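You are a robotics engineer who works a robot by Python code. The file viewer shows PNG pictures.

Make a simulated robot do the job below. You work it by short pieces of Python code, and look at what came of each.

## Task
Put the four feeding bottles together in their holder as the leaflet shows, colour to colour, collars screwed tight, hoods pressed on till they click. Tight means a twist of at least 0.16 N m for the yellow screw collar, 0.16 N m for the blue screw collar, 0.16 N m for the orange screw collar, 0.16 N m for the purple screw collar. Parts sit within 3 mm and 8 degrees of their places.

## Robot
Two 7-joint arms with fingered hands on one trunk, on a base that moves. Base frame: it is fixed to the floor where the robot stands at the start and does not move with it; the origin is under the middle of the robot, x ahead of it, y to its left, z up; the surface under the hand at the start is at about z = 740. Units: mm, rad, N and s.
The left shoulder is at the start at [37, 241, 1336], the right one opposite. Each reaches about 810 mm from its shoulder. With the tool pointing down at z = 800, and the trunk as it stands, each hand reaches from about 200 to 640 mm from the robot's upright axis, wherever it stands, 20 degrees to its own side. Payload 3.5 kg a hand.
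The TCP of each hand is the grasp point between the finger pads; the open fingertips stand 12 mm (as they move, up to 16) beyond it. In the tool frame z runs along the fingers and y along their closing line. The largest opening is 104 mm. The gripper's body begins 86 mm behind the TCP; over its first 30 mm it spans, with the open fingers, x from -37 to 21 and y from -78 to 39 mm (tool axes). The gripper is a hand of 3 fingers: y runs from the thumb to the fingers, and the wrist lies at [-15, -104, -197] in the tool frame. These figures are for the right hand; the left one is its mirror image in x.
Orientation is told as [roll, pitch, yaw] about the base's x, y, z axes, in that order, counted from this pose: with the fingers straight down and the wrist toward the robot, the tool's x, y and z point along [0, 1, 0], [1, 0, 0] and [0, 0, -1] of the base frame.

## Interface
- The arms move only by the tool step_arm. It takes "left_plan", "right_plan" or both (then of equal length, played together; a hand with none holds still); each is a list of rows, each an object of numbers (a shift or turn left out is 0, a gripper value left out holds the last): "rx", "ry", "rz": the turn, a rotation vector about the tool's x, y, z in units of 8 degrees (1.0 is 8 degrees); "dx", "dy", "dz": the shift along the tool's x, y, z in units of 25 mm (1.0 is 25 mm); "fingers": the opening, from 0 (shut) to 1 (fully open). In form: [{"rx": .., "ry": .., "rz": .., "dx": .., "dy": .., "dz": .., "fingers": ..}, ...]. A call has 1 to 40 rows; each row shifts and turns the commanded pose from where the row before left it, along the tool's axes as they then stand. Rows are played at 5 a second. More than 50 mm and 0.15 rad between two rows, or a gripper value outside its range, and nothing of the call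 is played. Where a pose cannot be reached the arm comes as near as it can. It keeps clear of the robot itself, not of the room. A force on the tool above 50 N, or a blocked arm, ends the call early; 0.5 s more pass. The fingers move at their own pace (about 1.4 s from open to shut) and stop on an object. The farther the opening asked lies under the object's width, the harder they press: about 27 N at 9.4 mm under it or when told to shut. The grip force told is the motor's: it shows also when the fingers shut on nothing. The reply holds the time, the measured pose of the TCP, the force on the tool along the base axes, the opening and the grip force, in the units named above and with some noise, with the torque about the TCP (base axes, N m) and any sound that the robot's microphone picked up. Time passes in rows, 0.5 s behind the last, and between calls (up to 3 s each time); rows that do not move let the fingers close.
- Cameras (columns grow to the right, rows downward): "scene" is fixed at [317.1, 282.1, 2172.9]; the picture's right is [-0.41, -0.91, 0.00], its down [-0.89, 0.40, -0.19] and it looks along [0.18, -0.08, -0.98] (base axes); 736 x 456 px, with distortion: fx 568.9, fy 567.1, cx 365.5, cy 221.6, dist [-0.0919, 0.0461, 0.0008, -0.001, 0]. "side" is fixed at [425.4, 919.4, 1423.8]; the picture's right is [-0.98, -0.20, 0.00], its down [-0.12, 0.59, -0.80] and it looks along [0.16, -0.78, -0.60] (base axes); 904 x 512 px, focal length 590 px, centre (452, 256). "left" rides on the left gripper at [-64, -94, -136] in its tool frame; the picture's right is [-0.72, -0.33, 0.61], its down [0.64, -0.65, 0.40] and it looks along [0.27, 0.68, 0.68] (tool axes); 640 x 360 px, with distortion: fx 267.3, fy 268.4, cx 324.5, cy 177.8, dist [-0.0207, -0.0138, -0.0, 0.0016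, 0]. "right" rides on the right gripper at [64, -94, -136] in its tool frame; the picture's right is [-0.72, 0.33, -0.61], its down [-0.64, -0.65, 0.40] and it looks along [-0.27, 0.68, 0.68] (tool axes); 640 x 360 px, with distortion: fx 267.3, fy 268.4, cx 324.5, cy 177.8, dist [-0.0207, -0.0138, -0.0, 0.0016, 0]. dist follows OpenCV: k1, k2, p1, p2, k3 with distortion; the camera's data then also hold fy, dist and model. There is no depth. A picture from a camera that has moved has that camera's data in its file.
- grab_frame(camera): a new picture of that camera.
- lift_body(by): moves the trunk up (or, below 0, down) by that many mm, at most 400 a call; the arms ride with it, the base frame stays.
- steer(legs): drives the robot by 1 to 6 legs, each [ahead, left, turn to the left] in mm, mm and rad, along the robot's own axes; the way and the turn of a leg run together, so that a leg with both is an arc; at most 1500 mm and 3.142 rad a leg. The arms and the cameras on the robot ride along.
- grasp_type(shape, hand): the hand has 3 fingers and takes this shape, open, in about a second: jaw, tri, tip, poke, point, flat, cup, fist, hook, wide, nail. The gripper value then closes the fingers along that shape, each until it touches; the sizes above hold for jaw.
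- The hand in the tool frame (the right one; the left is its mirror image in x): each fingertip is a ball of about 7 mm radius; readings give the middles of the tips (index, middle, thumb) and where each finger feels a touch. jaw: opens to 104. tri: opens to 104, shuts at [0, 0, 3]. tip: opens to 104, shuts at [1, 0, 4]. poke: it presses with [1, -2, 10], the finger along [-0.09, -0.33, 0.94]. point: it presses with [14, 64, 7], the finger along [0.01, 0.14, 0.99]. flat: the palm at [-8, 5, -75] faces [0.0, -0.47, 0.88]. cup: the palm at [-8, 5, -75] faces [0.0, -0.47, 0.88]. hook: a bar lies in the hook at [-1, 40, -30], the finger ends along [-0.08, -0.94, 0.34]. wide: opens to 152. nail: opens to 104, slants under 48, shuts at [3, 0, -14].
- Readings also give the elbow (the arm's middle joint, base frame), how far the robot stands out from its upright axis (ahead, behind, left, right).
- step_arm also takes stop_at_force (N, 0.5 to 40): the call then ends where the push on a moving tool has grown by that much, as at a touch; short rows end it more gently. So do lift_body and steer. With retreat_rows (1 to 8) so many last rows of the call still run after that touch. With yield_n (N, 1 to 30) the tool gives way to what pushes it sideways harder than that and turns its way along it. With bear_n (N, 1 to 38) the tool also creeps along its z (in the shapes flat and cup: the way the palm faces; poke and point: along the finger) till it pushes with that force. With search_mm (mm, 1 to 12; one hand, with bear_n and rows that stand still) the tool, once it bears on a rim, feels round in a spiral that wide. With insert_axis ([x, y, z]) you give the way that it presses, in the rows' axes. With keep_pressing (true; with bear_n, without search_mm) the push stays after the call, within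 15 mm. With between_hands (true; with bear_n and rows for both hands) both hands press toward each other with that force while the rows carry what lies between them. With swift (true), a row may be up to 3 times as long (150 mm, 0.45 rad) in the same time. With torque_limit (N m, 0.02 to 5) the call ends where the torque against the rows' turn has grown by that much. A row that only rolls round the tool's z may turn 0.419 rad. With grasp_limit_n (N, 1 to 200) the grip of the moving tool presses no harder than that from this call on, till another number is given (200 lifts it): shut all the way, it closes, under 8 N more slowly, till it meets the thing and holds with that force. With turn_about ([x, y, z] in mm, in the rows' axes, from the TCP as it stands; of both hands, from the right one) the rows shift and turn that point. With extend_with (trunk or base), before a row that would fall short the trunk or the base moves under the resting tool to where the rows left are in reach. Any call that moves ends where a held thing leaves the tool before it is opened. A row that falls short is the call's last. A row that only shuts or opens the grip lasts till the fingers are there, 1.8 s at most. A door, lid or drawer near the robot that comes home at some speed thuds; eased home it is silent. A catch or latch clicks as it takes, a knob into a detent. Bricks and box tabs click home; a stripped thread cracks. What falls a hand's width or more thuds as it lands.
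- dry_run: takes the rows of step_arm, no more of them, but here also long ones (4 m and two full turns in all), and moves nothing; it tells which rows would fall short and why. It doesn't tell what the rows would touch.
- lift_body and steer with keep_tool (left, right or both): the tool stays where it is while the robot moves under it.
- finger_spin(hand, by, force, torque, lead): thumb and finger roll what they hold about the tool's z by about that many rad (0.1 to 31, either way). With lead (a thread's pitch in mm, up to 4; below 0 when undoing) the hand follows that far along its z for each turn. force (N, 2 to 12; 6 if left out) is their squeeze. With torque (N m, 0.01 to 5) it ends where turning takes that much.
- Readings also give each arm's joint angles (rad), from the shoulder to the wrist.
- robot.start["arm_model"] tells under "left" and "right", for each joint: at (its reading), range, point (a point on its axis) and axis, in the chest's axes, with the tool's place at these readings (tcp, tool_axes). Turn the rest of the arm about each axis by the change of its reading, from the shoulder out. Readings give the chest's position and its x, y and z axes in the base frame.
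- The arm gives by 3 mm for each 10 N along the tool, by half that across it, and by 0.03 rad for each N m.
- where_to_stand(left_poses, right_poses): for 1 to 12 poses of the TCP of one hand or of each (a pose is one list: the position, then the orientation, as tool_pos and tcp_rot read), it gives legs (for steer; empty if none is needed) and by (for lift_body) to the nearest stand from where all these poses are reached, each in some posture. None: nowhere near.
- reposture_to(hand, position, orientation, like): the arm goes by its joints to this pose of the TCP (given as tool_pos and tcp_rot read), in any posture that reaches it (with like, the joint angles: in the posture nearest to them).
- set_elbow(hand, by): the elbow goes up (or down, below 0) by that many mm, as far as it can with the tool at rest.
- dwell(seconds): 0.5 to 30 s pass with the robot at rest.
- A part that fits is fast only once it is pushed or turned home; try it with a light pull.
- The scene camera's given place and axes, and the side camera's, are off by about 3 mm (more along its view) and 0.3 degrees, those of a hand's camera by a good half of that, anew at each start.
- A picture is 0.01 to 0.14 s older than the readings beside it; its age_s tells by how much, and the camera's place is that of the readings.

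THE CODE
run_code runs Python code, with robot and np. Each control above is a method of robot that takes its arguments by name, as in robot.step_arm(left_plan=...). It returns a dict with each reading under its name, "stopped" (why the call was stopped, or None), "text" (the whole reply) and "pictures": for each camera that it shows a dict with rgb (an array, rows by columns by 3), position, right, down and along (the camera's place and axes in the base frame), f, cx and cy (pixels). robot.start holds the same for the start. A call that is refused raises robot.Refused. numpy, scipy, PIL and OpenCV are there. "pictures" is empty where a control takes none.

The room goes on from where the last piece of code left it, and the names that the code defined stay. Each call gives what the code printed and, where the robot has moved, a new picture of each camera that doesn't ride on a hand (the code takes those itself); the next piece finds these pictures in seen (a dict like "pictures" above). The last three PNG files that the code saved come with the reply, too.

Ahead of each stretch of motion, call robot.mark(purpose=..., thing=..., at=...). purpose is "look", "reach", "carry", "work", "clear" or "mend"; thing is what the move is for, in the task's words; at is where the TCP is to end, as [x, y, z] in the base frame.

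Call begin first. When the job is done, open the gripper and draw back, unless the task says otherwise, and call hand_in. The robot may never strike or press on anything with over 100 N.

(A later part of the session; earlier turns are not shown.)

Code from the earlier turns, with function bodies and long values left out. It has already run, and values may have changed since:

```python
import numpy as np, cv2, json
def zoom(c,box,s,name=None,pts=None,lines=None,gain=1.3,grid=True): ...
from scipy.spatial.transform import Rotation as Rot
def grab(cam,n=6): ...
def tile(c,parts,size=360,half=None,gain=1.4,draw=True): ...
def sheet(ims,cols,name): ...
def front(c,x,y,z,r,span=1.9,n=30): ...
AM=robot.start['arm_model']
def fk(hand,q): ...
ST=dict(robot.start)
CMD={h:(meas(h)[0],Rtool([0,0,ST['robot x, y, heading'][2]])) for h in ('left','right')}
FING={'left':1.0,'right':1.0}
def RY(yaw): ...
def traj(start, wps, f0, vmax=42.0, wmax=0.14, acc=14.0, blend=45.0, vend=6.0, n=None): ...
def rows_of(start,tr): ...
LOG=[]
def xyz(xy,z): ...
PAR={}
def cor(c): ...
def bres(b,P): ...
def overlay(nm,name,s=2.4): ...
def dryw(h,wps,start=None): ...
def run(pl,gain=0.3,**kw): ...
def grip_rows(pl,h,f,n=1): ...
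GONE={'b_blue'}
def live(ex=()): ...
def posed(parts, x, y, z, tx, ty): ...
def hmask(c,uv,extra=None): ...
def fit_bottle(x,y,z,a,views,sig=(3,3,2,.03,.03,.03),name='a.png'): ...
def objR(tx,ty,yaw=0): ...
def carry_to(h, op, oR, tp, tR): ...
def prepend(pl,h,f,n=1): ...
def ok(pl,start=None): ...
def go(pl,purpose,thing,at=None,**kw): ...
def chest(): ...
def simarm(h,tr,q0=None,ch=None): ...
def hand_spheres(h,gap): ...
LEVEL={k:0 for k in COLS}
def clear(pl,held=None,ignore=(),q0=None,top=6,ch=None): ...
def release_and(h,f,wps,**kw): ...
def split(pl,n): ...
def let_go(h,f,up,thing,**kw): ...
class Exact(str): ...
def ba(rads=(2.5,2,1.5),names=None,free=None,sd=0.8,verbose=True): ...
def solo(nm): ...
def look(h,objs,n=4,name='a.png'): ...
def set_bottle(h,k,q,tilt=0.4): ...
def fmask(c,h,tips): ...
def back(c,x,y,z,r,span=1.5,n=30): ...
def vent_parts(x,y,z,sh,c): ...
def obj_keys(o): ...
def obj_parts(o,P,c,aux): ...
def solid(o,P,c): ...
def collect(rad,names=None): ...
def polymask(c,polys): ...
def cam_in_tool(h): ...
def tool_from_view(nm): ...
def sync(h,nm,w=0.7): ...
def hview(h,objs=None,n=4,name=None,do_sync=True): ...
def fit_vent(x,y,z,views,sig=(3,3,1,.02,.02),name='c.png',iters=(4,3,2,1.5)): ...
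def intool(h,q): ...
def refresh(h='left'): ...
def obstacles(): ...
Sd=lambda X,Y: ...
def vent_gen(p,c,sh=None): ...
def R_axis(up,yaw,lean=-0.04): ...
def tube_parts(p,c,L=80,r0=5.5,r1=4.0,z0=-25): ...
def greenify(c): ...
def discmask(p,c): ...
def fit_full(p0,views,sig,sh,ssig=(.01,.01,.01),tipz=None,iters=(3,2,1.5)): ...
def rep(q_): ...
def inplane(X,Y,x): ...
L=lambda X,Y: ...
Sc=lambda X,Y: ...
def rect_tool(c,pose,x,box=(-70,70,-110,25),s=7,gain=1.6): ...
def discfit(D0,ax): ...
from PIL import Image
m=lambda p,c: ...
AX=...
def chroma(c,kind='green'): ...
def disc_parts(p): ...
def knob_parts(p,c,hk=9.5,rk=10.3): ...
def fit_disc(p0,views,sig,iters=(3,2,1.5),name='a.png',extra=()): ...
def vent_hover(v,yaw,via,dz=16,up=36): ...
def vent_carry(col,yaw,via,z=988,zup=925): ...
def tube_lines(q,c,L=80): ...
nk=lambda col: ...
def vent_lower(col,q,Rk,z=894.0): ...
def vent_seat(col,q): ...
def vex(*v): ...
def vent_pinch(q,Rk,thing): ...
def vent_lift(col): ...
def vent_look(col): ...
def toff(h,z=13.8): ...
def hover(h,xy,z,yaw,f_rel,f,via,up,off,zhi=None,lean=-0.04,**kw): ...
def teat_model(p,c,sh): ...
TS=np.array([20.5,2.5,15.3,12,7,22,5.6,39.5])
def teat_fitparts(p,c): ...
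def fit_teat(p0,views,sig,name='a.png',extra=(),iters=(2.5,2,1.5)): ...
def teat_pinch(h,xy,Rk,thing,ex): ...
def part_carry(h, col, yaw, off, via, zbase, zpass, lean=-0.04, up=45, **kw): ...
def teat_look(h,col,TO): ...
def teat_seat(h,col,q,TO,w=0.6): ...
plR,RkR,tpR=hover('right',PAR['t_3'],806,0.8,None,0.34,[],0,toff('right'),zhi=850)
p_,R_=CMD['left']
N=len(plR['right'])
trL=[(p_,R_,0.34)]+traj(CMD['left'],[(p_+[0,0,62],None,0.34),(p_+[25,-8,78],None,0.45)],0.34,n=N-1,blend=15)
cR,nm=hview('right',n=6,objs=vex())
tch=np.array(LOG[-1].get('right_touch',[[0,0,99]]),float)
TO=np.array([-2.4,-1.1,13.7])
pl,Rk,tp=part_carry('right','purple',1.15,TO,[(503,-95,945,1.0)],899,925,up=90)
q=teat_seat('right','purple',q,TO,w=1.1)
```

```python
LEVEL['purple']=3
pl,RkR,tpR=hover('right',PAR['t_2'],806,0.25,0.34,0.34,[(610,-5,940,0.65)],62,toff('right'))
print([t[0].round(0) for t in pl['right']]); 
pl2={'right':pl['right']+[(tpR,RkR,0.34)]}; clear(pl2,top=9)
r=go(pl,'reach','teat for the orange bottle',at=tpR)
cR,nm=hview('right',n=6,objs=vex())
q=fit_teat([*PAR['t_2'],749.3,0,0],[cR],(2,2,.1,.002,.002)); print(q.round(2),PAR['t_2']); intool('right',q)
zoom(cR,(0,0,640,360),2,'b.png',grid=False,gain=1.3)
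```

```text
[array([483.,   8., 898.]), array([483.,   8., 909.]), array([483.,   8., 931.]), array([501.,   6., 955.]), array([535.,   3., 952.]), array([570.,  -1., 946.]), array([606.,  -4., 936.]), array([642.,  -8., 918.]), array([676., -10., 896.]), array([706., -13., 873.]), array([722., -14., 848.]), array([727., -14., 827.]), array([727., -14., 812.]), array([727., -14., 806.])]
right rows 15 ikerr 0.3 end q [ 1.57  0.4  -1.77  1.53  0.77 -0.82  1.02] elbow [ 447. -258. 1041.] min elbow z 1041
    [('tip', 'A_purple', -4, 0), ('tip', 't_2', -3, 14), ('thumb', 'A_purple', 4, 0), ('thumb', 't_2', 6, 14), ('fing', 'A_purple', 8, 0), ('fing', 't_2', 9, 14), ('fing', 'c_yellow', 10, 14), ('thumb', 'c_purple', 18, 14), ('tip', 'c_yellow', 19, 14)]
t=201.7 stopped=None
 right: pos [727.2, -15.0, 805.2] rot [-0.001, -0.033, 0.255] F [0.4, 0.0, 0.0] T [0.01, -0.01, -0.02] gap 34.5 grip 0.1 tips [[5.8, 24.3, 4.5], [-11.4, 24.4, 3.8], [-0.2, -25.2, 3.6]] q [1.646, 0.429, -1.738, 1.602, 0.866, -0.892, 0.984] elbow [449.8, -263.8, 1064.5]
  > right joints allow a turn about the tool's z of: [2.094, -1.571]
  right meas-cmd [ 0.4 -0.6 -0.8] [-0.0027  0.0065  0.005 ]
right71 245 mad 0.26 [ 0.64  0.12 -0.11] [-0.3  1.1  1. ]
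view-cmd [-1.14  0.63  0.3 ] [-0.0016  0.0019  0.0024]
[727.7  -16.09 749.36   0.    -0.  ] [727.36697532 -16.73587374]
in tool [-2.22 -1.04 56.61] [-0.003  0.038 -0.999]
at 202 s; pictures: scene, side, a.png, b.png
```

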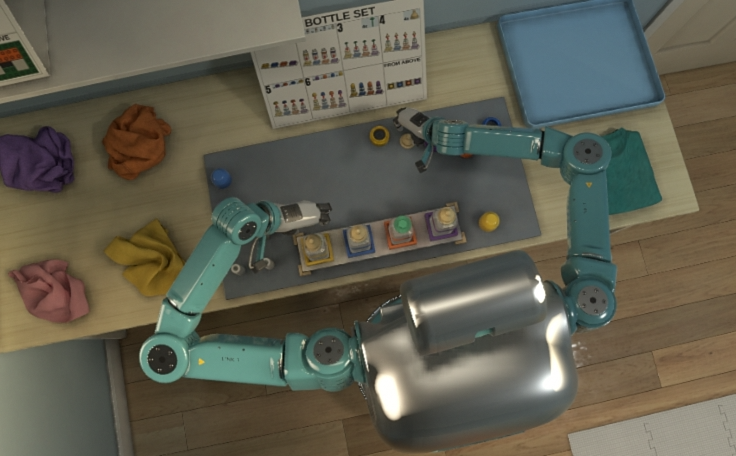

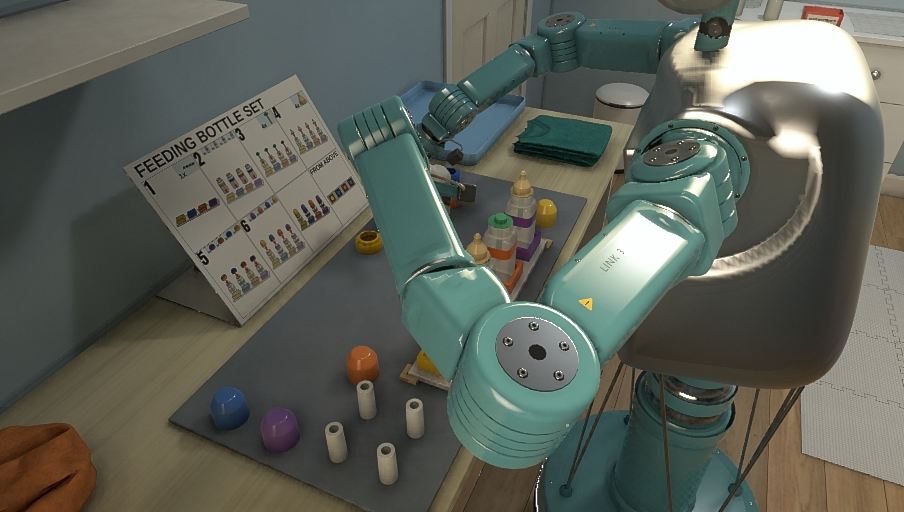

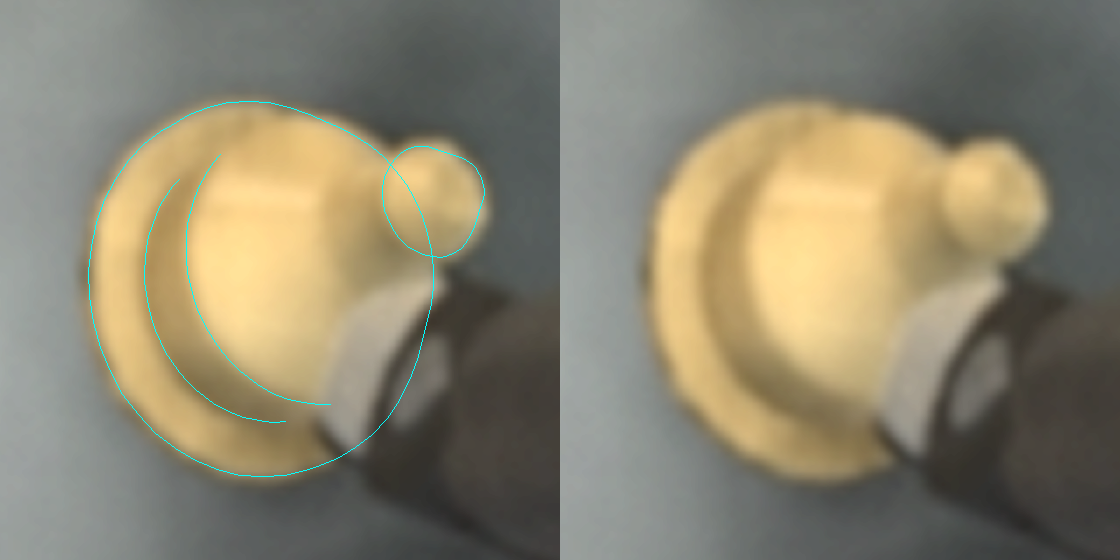

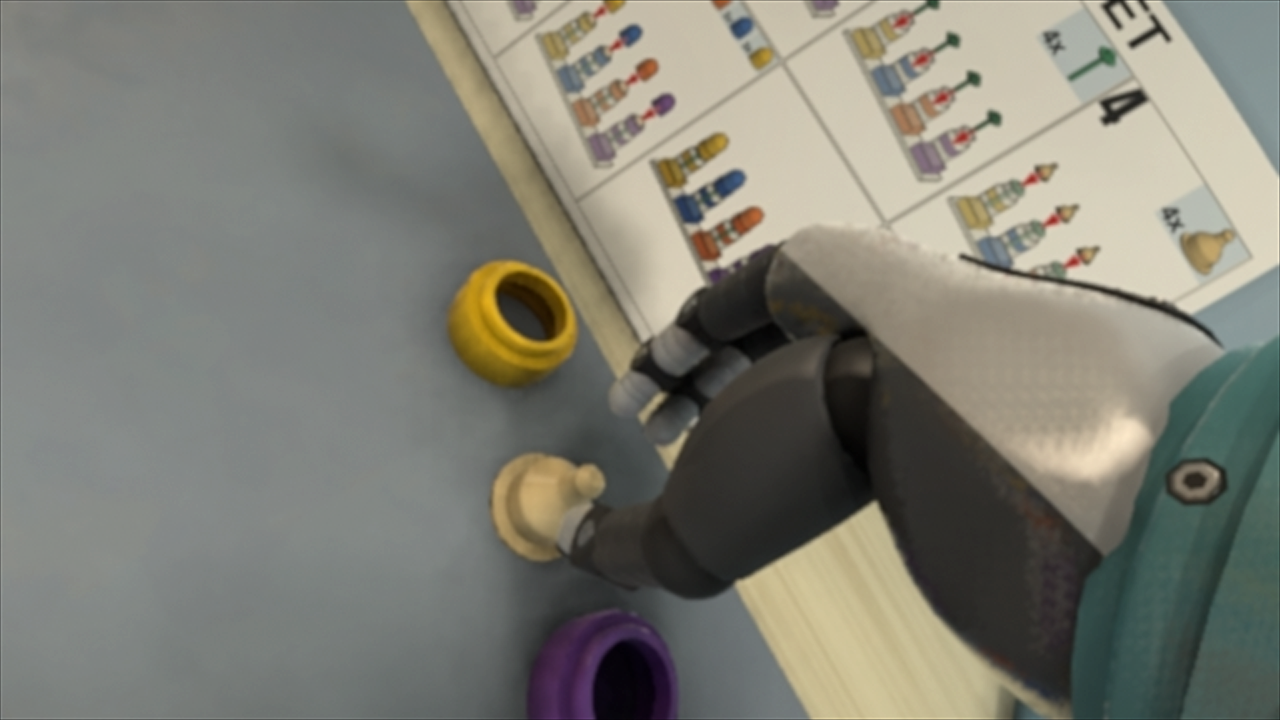

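```python
q=teat_pinch('right',(q[:2]+PAR['t_2'])/2,RkR,'teat for the orange bottle','t_2')
tch=np.array(LOG[-1].get('right_touch',[[0,0,99]]),float)
assert 21<ST['right_finger_gap']<28 and len(tch)==3 and np.all(np.abs(tch[:,2]-3.5)<3.5)
GONE.add('t_2')
TO=np.array([-2.3,-0.6,13.5])
pl,Rk,tp=part_carry('right','orange',1.15,TO,[(615,50,945,0.7)],899,925,up=90)
print([t[0].round(0) for t in pl['right']]); clear(pl,held=(21,14,24))
r=go(pl,'carry','teat for the orange bottle',at=tp-[0,0,14])
q=teat_look('right','orange',TO)
```

```text
t=204.9 stopped=None
 right: pos [729.0, -15.0, 763.2] rot [-0.002, -0.039, 0.249] F [0.7, 0.0, 0.4] T [0.02, 0.02, 0.03] gap 22.8 grip 4.6 tips [[5.5, 17.5, 5.3], [-10.7, 18.1, 4.5], [-0.8, -22.7, 2.6]] q [1.552, 0.405, -1.751, 1.532, 0.768, -0.834, 1.007] elbow [445.8, -257.5, 1037.6]
  > left_mean force: [-0.19, 0.17, 0.05]
  > right_mean force: [-0.24, 0.3, 0.12]
  > right_touch: [[3.9, 14.3, 4.8], [-8.5, 11.3, 3.0], [-1.0, -16.7, 3.1]]
  > right joints allow a turn about the tool's z of: [1.92, -0.349]
  right meas-cmd [ 2.  -0.9  0.3] [-0.0022  0.0005 -0.0011]
right72 176 mad 0.32 [ 0.52  0.05 -0.28] [-0.3  0.6  0. ]
view-cmd [-0.    0.38 -0.09] [-0.0015 -0.0008  0.0006]
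[728.13715931 -16.44623773 749.32827462]
[728.928 -16.145 749.412   0.013  -0.018]
in tool [-2.3   0.24 13.55] [-0.022  0.048 -0.999]
[array([728., -14., 773.]), array([728., -14., 792.]), array([724., -12., 821.]), array([712.,  -5., 855.]), array([690.,   7., 883.]), array([664.,  22., 905.]), array([636.,  38., 926.]), array([606.,  55., 939.]), array([574.,  73., 942.]), array([545.,  90., 941.]), array([523., 102., 939.]), array([509., 110., 930.]), array([508., 111., 918.]), array([508., 111., 913.])]
right rows 14 ikerr 0.2 end q [ 1.84  0.47 -1.63  2.26  1.25 -0.9   0.54] elbow [ 446. -276. 1121.] min elbow z 1042
    [('held', 'A_orange', 0, 13), ('tip', 'A_orange', 3, 13), ('fing', 'c_yellow', 14, 0), ('thumb', 'A_orange', 18, 13), ('fing', 'A_orange', 19, 13), ('thumb', 'c_purple', 22, 0)]
t=208.1 stopped=None
 right: pos [507.8, 110.5, 912.1] rot [-0.002, -0.042, 1.151] F [-0.8, -0.8, -0.6] T [0.0, 0.02, 0.01] gap 22.2 grip 4.3 tips [[6.2, 17.6, 5.2], [-11.4, 17.7, 3.5], [0.1, -20.6, 3.0]] q [1.824, 0.466, -1.632, 2.253, 1.236, -0.901, 0.543] elbow [447.1, -278.4, 1119.8]
  > right_touch: [[3.8, 14.7, 5.3], [-8.7, 11.8, 2.1], [0.3, -16.8, 2.9]]
  > right joints allow a turn about the tool's z of: [2.269, -3.491]
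  right meas-cmd [ 0.2 -0.2 -0.4] [ 0.001  -0.0026  0.0009]
right73 445 mad 0.22 [0.39 0.95 0.27] [-1.5  0.8 -0.7]
view-cmd [-1.21 -0.08 -0.93] [-0.0006 -0.0026 -0.0009]
[508.93 109.55 898.23] [507.346 109.566 898.542   0.013  -0.028] err [-2.33 -0.09]
in tool [-0.85 -1.22 13.16] [-0.025  0.021 -0.999]
at 208 s; pictures: scene, side, a.png
```

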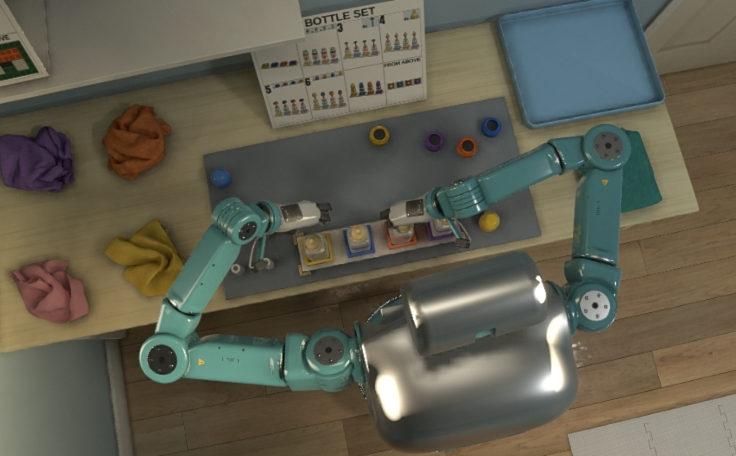

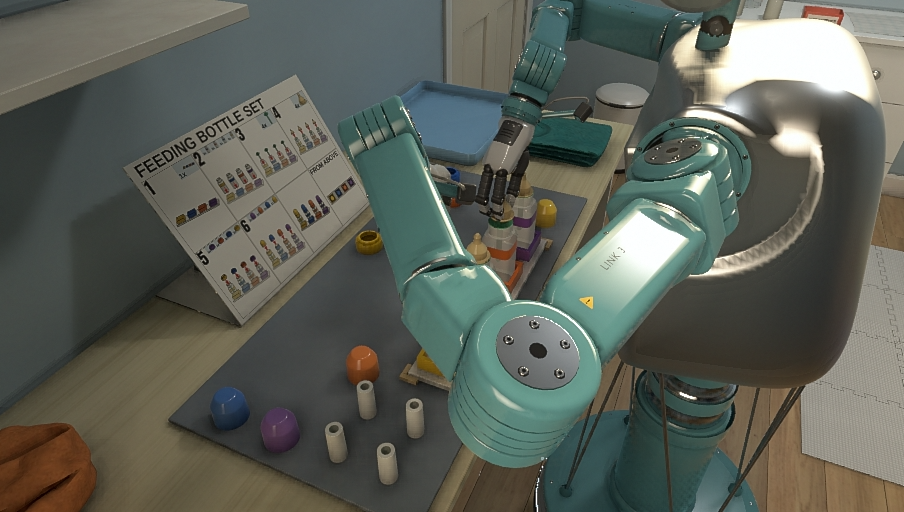

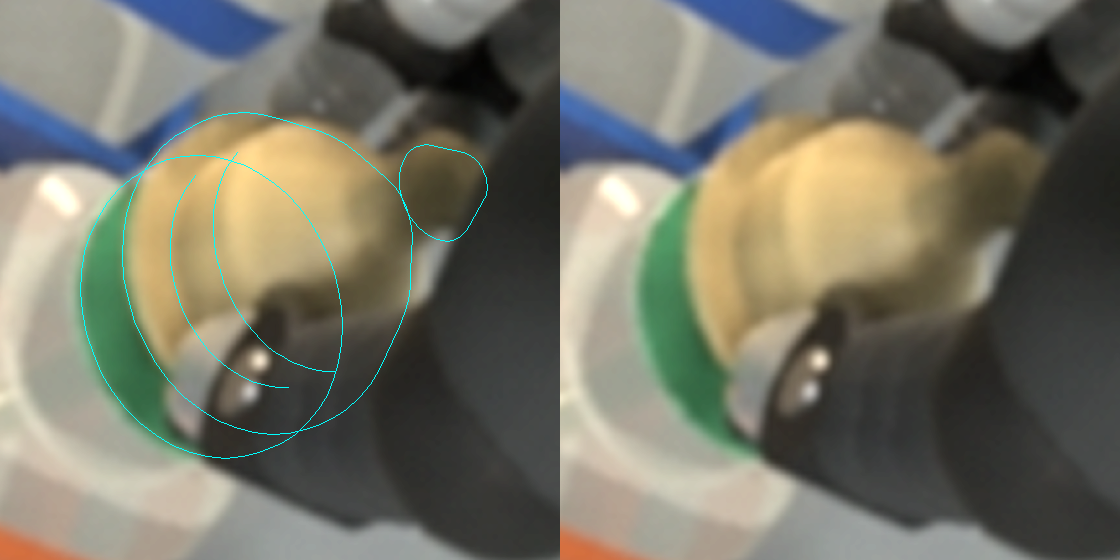

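```python
q=teat_seat('right','orange',q,TO,w=0.5)
```

```text
t=209.8 stopped=stopped in row 5 (right hand): the force on the tool changed by as much as was asked; the commanded pose now lies on the row's line, as far along as the tool got
 right: pos [510.0, 112.3, 899.2] rot [-0.001, -0.041, 1.148] F [0.0, 0.6, 0.2] T [-0.02, 0.0, -0.01] gap 21.3 grip 3.9 tips [[6.1, 17.0, 4.5], [-10.4, 18.2, 4.4], [0.5, -21.7, 3.3]] q [1.806, 0.461, -1.667, 2.241, 1.196, -0.876, 0.546] elbow [444.0, -273.7, 1117.3]
  > right_touch: [[3.3, 13.5, 3.4], [-8.2, 15.9, 9.9], [0.3, -16.8, 2.9]]
  > right joints allow a turn about the tool's z of: [2.269, -3.491]
  > stopped in row 5 (right hand): the force on the tool changed by as much as was asked; the commanded pose now lies on the row's line, as far along as the tool got
  right meas-cmd [1.6 1.6 3. ] [ 0.0006  0.0013 -0.0017]
  CMD reset
right74 471 mad 0.31 [-0.25  1.33  0.49] [-2.3  0.2 -1.3]
view-cmd [-1.08 -0.89 -0.06] [-0.0017 -0.0026  0.0003]
[511.36 110.67 885.65] [510.399 110.793 885.825   0.     -0.007] err [0.72 1.13]
in tool [-1.37 -0.88 13.31] [-0.007  0.034 -0.999]
at 210 s; pictures: scene, side, a.png
```

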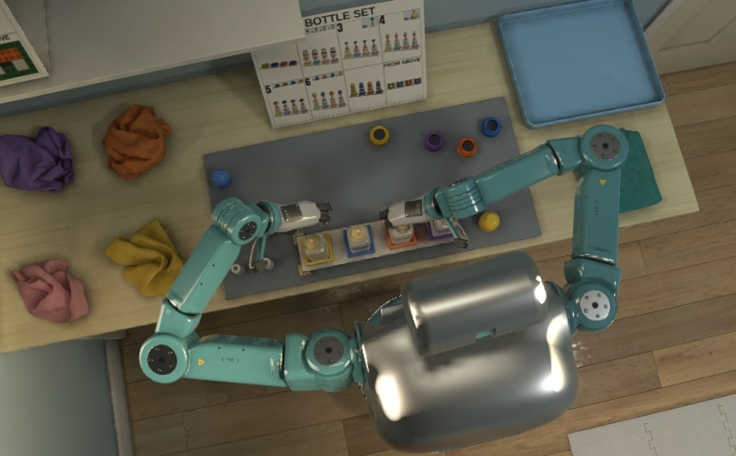

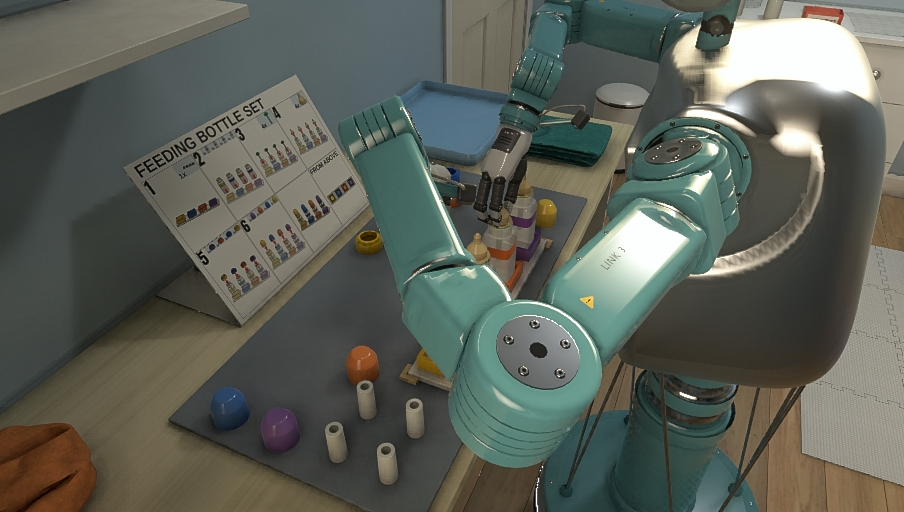

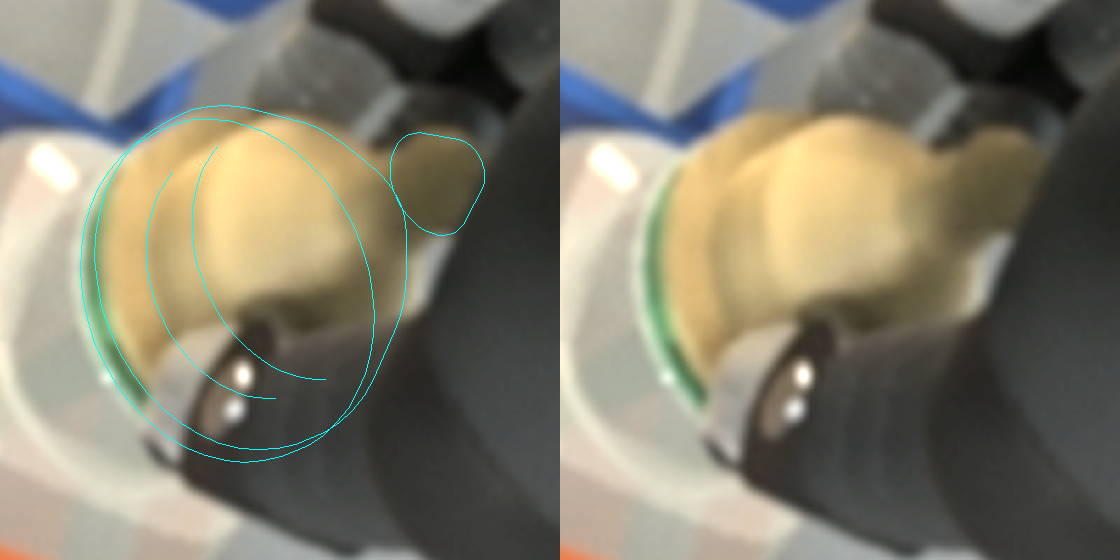

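```python
cs=cor(grab('scene',10)); cs['name']='sceneX'; cd=cor(grab('side',10)); cd['name']='sideX'
cL,nm=hview('left',n=8,objs=vex()); cR,nm=hview('right',n=8,objs=vex())
ims=[]
for col in ['yellow','blue','orange','purple']:
    for c in (cs,cd,cL,cR):
        P_=teat_model([*AX[col],885,0,0],c,TS)+[('line',front(c,*AX[col],883,19.6,1.6)),('line',front(c,*AX[col],870,19.6,1.6))]
        try: ims.append(tile(c,P_,size=390,gain=1.4))
        except Exception as e: ims.append(Image.new('RGB',(390,390)))
sheet(ims,4,'a.png')
```

```text
left75 480 mad 0.28 [-0.1   0.01 -0.71] [0.2 1.1 1.2]
view-cmd [-0.36 -0.06 -0.76] [-0.      0.0008 -0.0002]
right76 475 mad 0.31 [-0.22  1.33  0.45] [-2.3  0.2 -1.2]
view-cmd [-0.32 -0.29  0.02] [-0.0005 -0.0007  0.    ]
at 210 s; pictures: a.png
```

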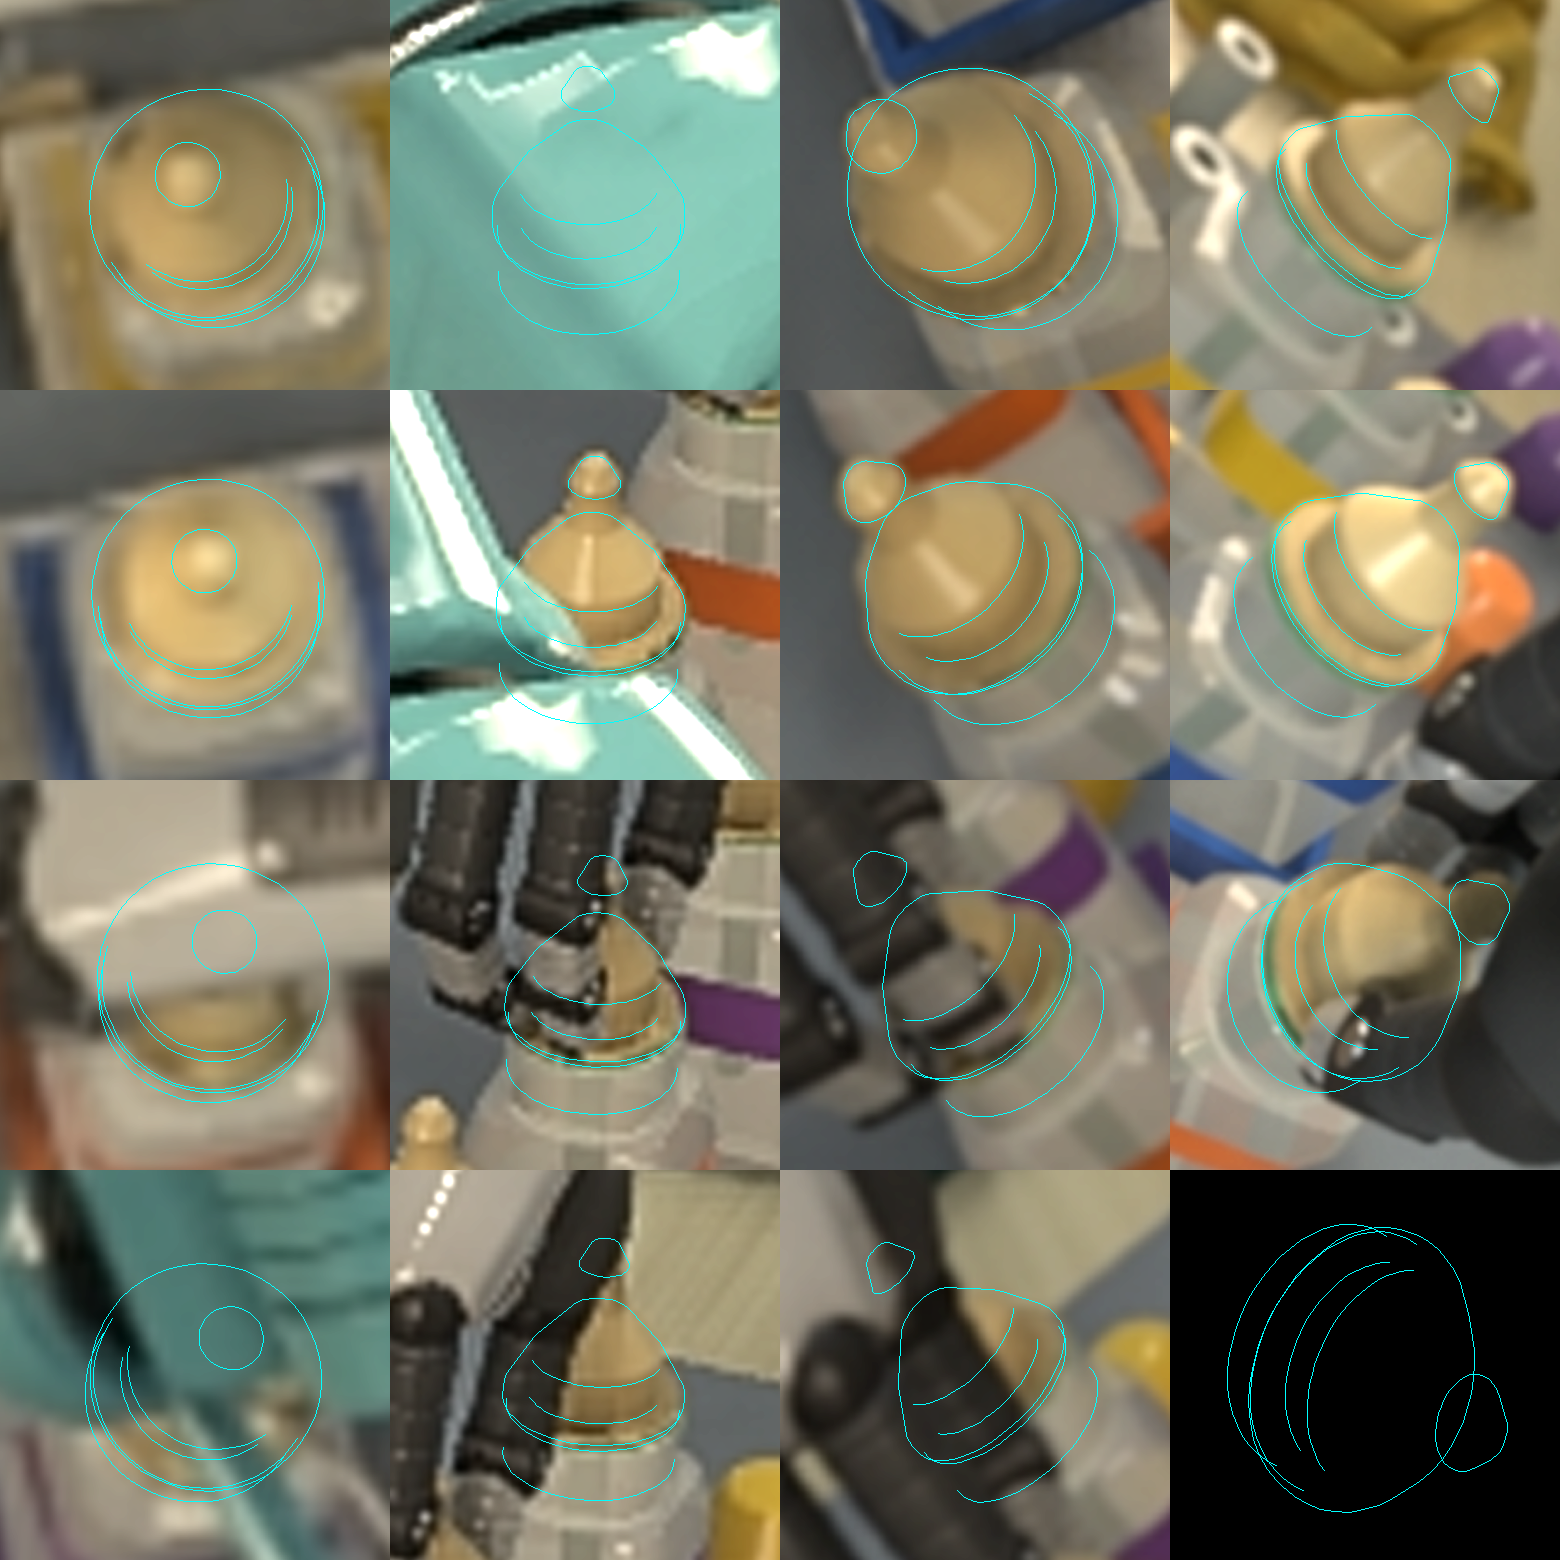

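```python
LEVEL['orange']=3
def sweep_dry(h,col,y0,y1,step=0.2,z=885):
    p_,R_=CMD[h]; off=np.array([2.4 if h=='left' else -2.4,-2.,0])
    y00=np.arctan2(R_[1,1],R_[0,1])
    tr=[(p_+[0,0,70],R_,None),(xyz(AX[col],965)-RY(y0)@off,RY(y0),None)]
    ys=np.arange(y0,y1+1e-6*np.sign(y1-y0),step*np.sign(y1-y0))
    tr+=[(xyz(AX[col],z)-RY(y)@off,RY(y),None) for y in ys]
    r=robot.dry_run(**{h+'_plan':rows_of(CMD[h],tr)}); t=r['text'].split('\n')[0]
    print(h,col,'row3=%.2f step %+.2f last %.2f:'%(y0,step*np.sign(y1-y0),ys[-1]),t[:420])
for col in ['purple','orange','blue','yellow']:
    sweep_dry('right',col,1.15,4.2); sweep_dry('right',col,1.15,-1.6)
print(ST['chest position'],ST['chest axes'],AM['right']['range'],ST['trunk travel left (down, up)'],ST['stands out'])
```

```text
right purple row3=1.15 step +0.20 last 4.15: every row is in reach
right purple row3=1.15 step -0.20 last -1.45: right hand would fall short: row 6, 7, 8, 9, 10, 11, 12, 13 (row 6: joint 4 at its end (1 is at the shoulder); short by 2.0 mm and 0.227 rad; another posture of the arm reaches the last pose; with extend_with the robot looks for a place from which the rows are in reach)
right orange row3=1.15 step +0.20 last 4.15: every row is in reach
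right orange row3=1.15 step -0.20 last -1.45: every row is in reach
right blue row3=1.15 step +0.20 last 4.15: right hand would fall short: row 13, 14, 15, 16, 17, 18 (row 13: joint 2 at its end (1 is at the shoulder); short by 1.0 mm and 0.105 rad; no clear posture reaches the last pose from here; it does with the base 71.0 mm ahead and 71.0 to the left; it does with the tool turned by [0.436, -0.279, 0.0] rad about the base axes; with extend_with the robot looks for a place from which the rows are in reach)
right blue row3=1.15 step -0.20 last -1.45: right hand would fall short: row 12, 13, 14, 15, 16 (row 12: joint 2, 6 at its end (1 is at the shoulder); short by 2.0 mm and 0.052 rad; no clear posture reaches the last pose from here; it does with the base 0.0 mm ahead and 100.0 to the left; it does with the tool turned by [0.262, 0.035, 0.0] rad about the base axes; with extend_with the robot looks for a place from which the rows are in reach)
right yellow row3=1.15 step +0.20 last 4.15: right hand would fall short: row 6, 7, 8, 9, 10, 11, 12, 13, 14, 15, 16, 17, 18 (row 6: the arm would meet the other arm; short by 1.0 mm and 0.227 rad; no clear posture reaches the last pose from here; it does with the base 0.0 mm ahead and 200.0 to the left; with extend_with the robot looks for a place from which the rows are in reach)
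right yellow row3=1.15 step -0.20 last -1.45: right hand would fall short: row 7, 8, 9, 10, 11, 12, 13, 14, 15, 16 (row 7: joint 2 at its end (1 is at the shoulder); short by 0.0 mm and 0.087 rad; no clear posture reaches the last pose from here; it does with the base 0.0 mm ahead and 200.0 to the left; with extend_with the robot looks for a place from which the rows are in reach)
[227.0, 132.0, 1115.0] [[0.954, -0.2128, -0.2112], [0.2177, 0.976, 0.0], [0.2061, -0.046, 0.9774]] [[-1.15192, 2.96706], [-0.40143, 2.56563], [-2.56563, 2.56563], [0.03491, 2.51327], [-2.86234, 2.86234], [-2.00713, 2.00713], [-3.00197, 3.00197]] [-209.0, 545.0] [439.0, 240.0, 603.0, 407.0]
at 210 s; pictures: scene, side
```

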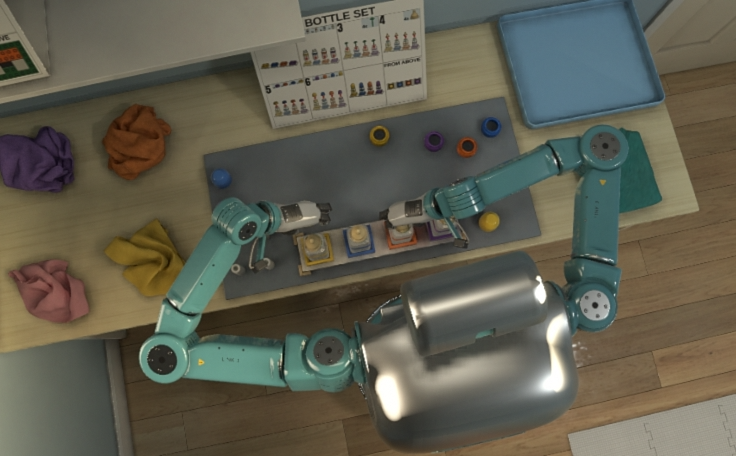

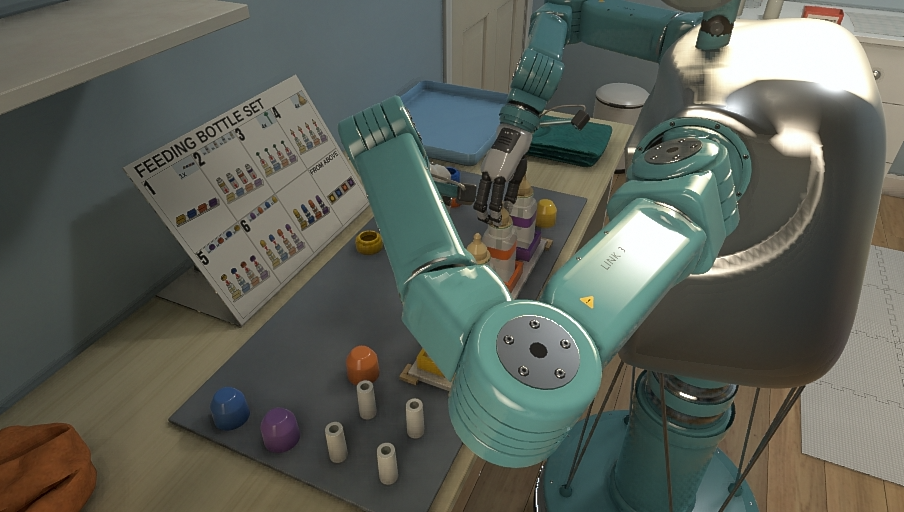

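```python
def sweep_dry(h,col,y0,y1,step=0.2,z=885,up=0):
    p_,R_=CMD[h]; off=np.array([2.4 if h=='left' else -2.4,-2.,0])
    tr=[(p_+[0,0,up+1],R_,None),(xyz(AX[col],965)-RY(y0)@off,RY(y0),None)]
    ys=np.arange(y0,y1+1e-6*np.sign(y1-y0),step*np.sign(y1-y0))
    tr+=[(xyz(AX[col],z)-RY(y)@off,RY(y),None) for y in ys]
    r=robot.dry_run(**{h+'_plan':rows_of(CMD[h],tr)}); t=r['text'].split('\n')[0]
    print(h,col,'row3=%.2f step %+.2f last %.2f:'%(y0,step*np.sign(y1-y0),ys[-1]),t[:300])
    return tr
tr=sweep_dry('left','yellow',-1.6,-5.2); 
for t,s in list(zip(tr,simarm('left',tr)))[2::2]: print(s[0].round(2),s[1][3].round(0),round(s[2],1))
sweep_dry('left','yellow',-1.6,1.0,step=0.1)
for y in (-1.0,-1.3,-1.57): dryw('left',[(xyz(PAR['c_yellow'],860),y),(xyz(PAR['c_yellow'],764),y)])
```

```text
left yellow row3=-1.60 step -0.20 last -5.20: left hand would fall short: row 20, 21 (row 20: joint 6, 7 at its end (1 is at the shoulder); short by 0.0 mm and 0.122 rad; another posture of the arm reaches the last pose; with extend_with the robot looks for a place from which the rows are in reach)
[ 1.19  1.5  -1.07  2.34  1.86 -0.99 -0.67] [ 408.  644. 1096.] 0.0
[ 1.22  1.36 -1.05  2.2   2.   -1.25 -1.05] [ 442.  627. 1075.] 0.1
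[ 1.26  1.2  -1.06  2.09  2.05 -1.52 -1.33] [ 477.  601. 1057.] 0.0
[ 1.31  1.05 -1.09  2.01  2.05 -1.77 -1.57] [ 508.  572. 1045.] 0.0
[ 1.35  0.93 -1.13  1.99  2.01 -1.97 -1.81] [ 531.  542. 1038.] 0.0
[ 1.57  0.87 -1.41  2.01  1.99 -2.01 -2.11] [ 552.  523. 1070.] 0.1
[ 1.77  0.8  -1.65  2.09  1.93 -2.   -2.42] [ 566.  504. 1105.] 0.0
[ 1.87  0.75 -1.77  2.2   1.81 -2.01 -2.69] [ 573.  490. 1126.] 0.0
[ 1.93  0.73 -1.84  2.34  1.64 -2.01 -2.96] [ 574.  485. 1139.] 0.1
[ 2.27  0.61 -2.22  2.51  1.54 -1.77 -3.  ] [ 555.  443. 1250.] 66.0
left yellow row3=-1.60 step +0.10 last 1.00: left hand would fall short: row 8, 9, 10, 11, 12, 13, 14, 15, 16, 17, 18, 19, 20, 21, 22, 23, 24, 25, 26, 27, 28, 29 (row 8: joint 4 at its end (1 is at the shoulder); short by 1.0 mm and 0.052 rad; the last pose is in reach with the trunk moved by 50.0 mm; with extend_with the robot looks for a pla
every row is in reach
every row is in reach
every row is in reach
at 210 s; pictures: scene, side
```

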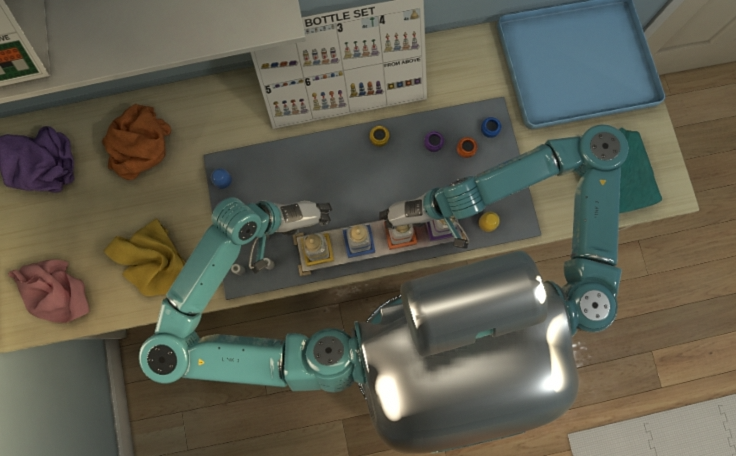

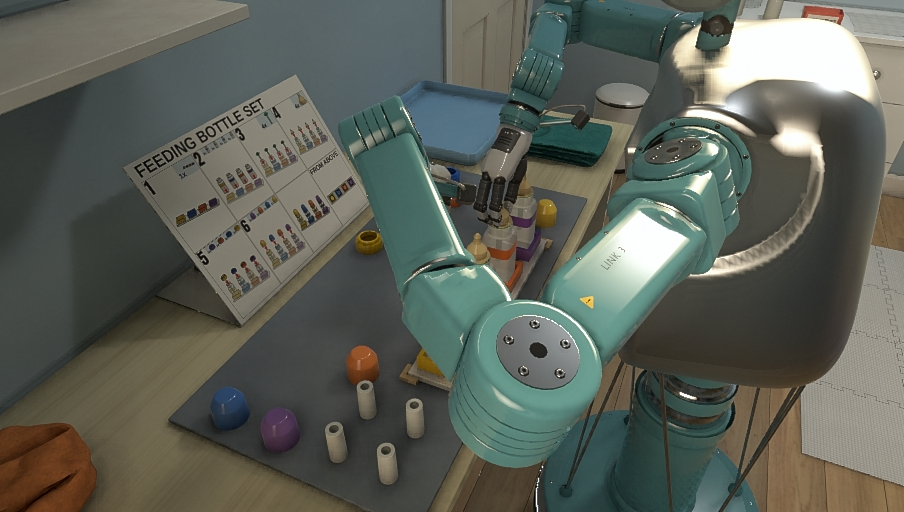

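```python
def coff(h,z=15.5): return np.array([2.4 if h=='left' else -2.4,-0.6,z])
plR,RkR,tpR=hover('right',PAR['c_orange'],806,2.55,0.34,0.58,[(590,-20,940,1.8)],62,coff('right'),lean=-0.015)
N=len(plR['right'])
RkL=R_axis([0,0,1],-1.35,-0.015); tpL=xyz(PAR['c_yellow'],749.3)-RkL@coff('left')
trL=[(CMD['left'][0],CMD['left'][1],FING['left'])]*2+traj(CMD['left'],[((700,190,950),None,0.58),(xyz(tpL[:2],865),RkL,0.58),(xyz(tpL[:2],806),RkL,0.58)],FING['left'],n=N-2,blend=[60,40])
pl={'left':trL,'right':plR['right']}
for h in pl: print([t[0].round(0) for t in pl[h]])
print([int(np.linalg.norm(a[0]-b[0])) for a,b in zip(pl['left'],pl['right'])])
clear(pl); print(ok(pl))
clear({'right':plR['right']+[(tpR,RkR,0.58)]},top=8); clear({'left':trL+[(tpL,RkL,0.58)]},top=8)
```

```text
[array([578., 306., 976.]), array([578., 306., 976.]), array([584., 300., 974.]), array([597., 288., 972.]), array([618., 268., 967.]), array([643., 244., 962.]), array([668., 220., 956.]), array([690., 195., 948.]), array([708., 168., 936.]), array([722., 140., 920.]), array([735., 112., 903.]), array([748.,  84., 887.]), array([758.,  60., 867.]), array([763.,  49., 844.]), array([764.,  47., 825.]), array([764.,  47., 812.]), array([764.,  47., 806.])]
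[array([509., 111., 899.]), array([509., 111., 910.]), array([509., 111., 932.]), array([518.,  97., 956.]), array([535.,  70., 954.]), array([552.,  42., 950.]), array([568.,  15., 945.]), array([583., -11., 938.]), array([596., -37., 928.]), array([606., -61., 915.]), array([616., -84., 901.]), array([ 625., -108.,  887.]), array([ 634., -129.,  871.]), array([ 641., -145.,  848.]), array([ 642., -149.,  827.]), array([ 642., -149.,  812.]), array([ 642., -149.,  806.])]
[220, 216, 207, 207, 215, 222, 228, 232, 233, 231, 229, 226, 226, 229, 230, 231, 231]
left rows 17 ikerr 0.2 end q [ 1.39  0.34 -1.24  1.19  1.41 -0.98 -0.43] elbow [ 582.  375. 1006.] min elbow z 1006
    [('tip', 'c_yellow', 19, 16), ('thumb', 'c_yellow', 36, 16), ('fing', 'c_yellow', 37, 16), ('tip', 'A_yellow', 38, 2), ('elbow', 'A_yellow', 39, 16), ('fore', 'A_yellow', 44, 16)]
right rows 17 ikerr 0.3 end q [ 1.59  0.28 -1.56  0.7   1.96 -1.86 -2.31] elbow [ 466. -226. 1053.] min elbow z 1053
    [('tip', 'A_orange', -6, 0), ('thumb', 'A_orange', 3, 0), ('fing', 'A_orange', 9, 0), ('tip', 'c_orange', 19, 16), ('palm', 'A_orange', 30, 0), ('tip', 'c_blue', 35, 16)]
True
right rows 18 ikerr 0.3 end q [ 1.52  0.21 -1.59  0.55  1.93 -1.82 -2.42] elbow [ 470. -205. 1033.] min elbow z 1033
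    [('tip', 'A_orange', -6, 0), ('tip', 'c_orange', 3, 17), ('thumb', 'A_orange', 3, 0), ('thumb', 'c_orange', 7, 17), ('fing', 'A_orange', 9, 0), ('fing', 'c_orange', 11, 17), ('thumb', 'c_blue', 23, 17), ('tip', 'c_blue', 27, 17)]
left rows 18 ikerr 0.2 end q [ 1.32  0.31 -1.25  1.11  1.41 -0.92 -0.5 ] elbow [575. 368. 988.] min elbow z 988
    [('tip', 'c_yellow', 3, 17), ('thumb', 'c_yellow', 7, 17), ('fing', 'c_yellow', 11, 17), ('elbow', 'A_yellow', 19, 17), ('fore', 'A_yellow', 22, 17), ('tip', 'A_yellow', 38, 2), ('palm', 'c_yellow', 49, 17), ('thumb', 'A_yellow', 53, 2)]
at 210 s; pictures: scene, side
```

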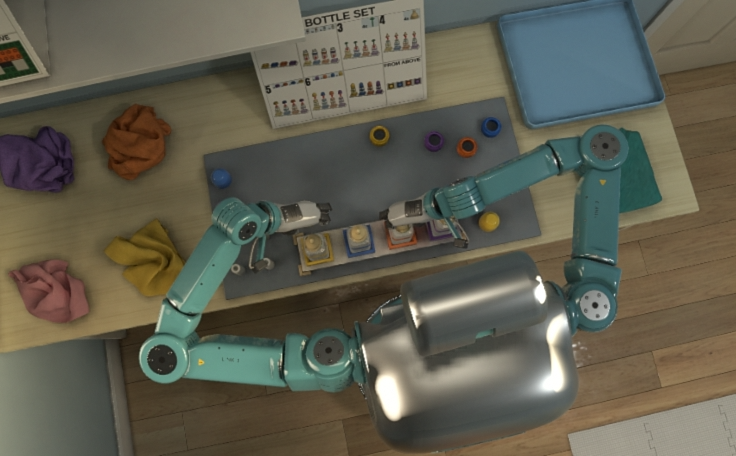

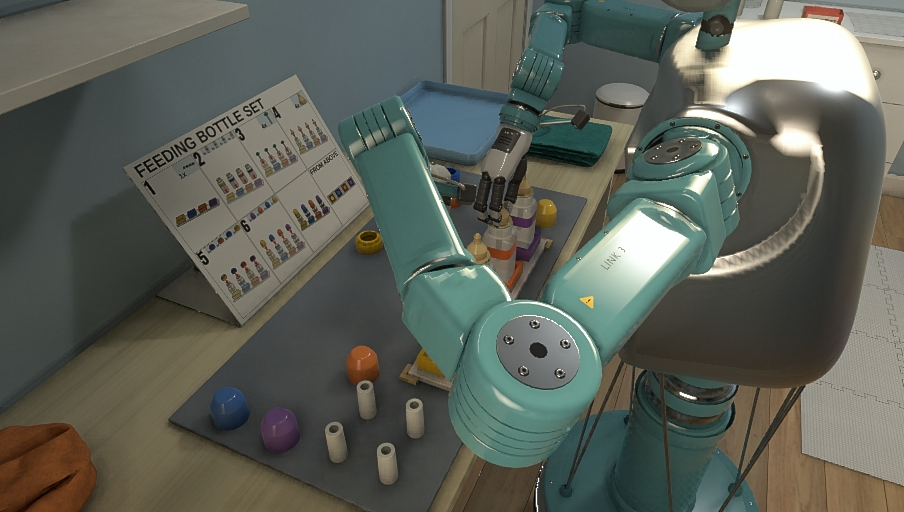

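```python
def raise_elbow(h,q,dz):
    cp,Rc=chest(); q=np.array(q,float); p0,R0,pts,axs=fk(h,q); z0=(Rc@pts[3])[2]
    for it in range(400):
        p,R,pts,axs=fk(h,q); z=(Rc@pts[3])[2]
        if (z-z0-dz)*np.sign(dz)>=0: break
        J=np.vstack([np.cross(axs,p-pts).T/300,axs.T]); n=np.linalg.svd(J)[2][-1]
        g=np.array([(Rc@np.cross(axs[i],pts[3]-pts[i]))[2] if i<3 else 0 for i in range(7)])@n
        e=np.r_[(p0-p)/300,Rot.from_matrix(R0@R.T).as_rotvec()]
        q=q+0.01*np.sign(g*dz)*n+np.linalg.pinv(J)@e
    return q
for dz in (80,130,180):
    q1=raise_elbow('left',ST['left_joint angles'],dz); print(dz,q1.round(2))
    qe=clear({'left':trL+[(tpL,RkL,0.58)]},top=5,q0=q1,ignore=['c_yellow'])
    tr=[(xyz(AX['yellow'],965),RY(-1.35),None)]+[(xyz(AX['yellow'],885),RY(y),None) for y in np.arange(-1.35,-4.7,-0.15)]
    S=simarm('left',tr,q0=qe); print('  sweep',[(s[0][[3,5,6]].round(2).tolist(),int(s[1][3][2]),round(s[2])) for s in S[1::4]])
```

```text
80 [ 2.95  1.33 -2.63  2.22  2.27 -0.98 -0.78]
left rows 18 ikerr 0.2 end q [ 1.83  0.2  -2.29  1.11  2.59 -0.41 -0.86] elbow [ 600.  336. 1107.] min elbow z 1107
    [('tip', 'A_yellow', 38, 2), ('thumb', 'A_yellow', 53, 2), ('fing', 'A_yellow', 60, 0), ('fing', 'c_purple', 66, 17), ('tip', 'A_blue', 67, 3)]
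  sweep [([2.43, -0.88, -0.35], 1105, 0), ([2.21, -0.95, -1.19], 1159, 0), ([2.04, -1.21, -1.74], 1184, 0), ([1.98, -1.44, -2.13], 1195, 0), ([2.03, -1.59, -2.46], 1204, 0), ([2.18, -1.66, -2.76], 1213, 0)]
130 [ 3.15  1.15 -2.93  2.22  2.46 -0.84 -0.96]
left rows 18 ikerr 0.2 end q [ 1.83  0.2  -2.29  1.11  2.58 -0.41 -0.86] elbow [ 600.  336. 1107.] min elbow z 1107
    [('tip', 'A_yellow', 38, 2), ('thumb', 'A_yellow', 53, 2), ('fing', 'A_yellow', 60, 0), ('fing', 'c_purple', 66, 17), ('tip', 'A_blue', 67, 3)]
  sweep [([2.43, -0.88, -0.35], 1105, 0), ([2.21, -0.95, -1.19], 1159, 0), ([2.04, -1.21, -1.74], 1184, 0), ([1.98, -1.44, -2.13], 1195, 0), ([2.03, -1.59, -2.46], 1204, 0), ([2.18, -1.66, -2.76], 1213, 0)]
180 [ 3.2   0.95 -3.09  2.22  2.74 -0.73 -1.22]
left rows 18 ikerr 0.2 end q [ 1.83  0.2  -2.29  1.11  2.58 -0.41 -0.86] elbow [ 600.  336. 1107.] min elbow z 1107
    [('tip', 'A_yellow', 38, 2), ('thumb', 'A_yellow', 53, 2), ('fing', 'A_yellow', 60, 0), ('fing', 'c_purple', 66, 17), ('tip', 'A_blue', 67, 3)]
  sweep [([2.43, -0.88, -0.35], 1105, 0), ([2.21, -0.95, -1.19], 1159, 0), ([2.04, -1.21, -1.74], 1184, 0), ([1.98, -1.44, -2.13], 1195, 0), ([2.03, -1.59, -2.46], 1204, 0), ([2.18, -1.66, -2.76], 1213, 0)]
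at 210 s; pictures: none, as the robot has not moved
```

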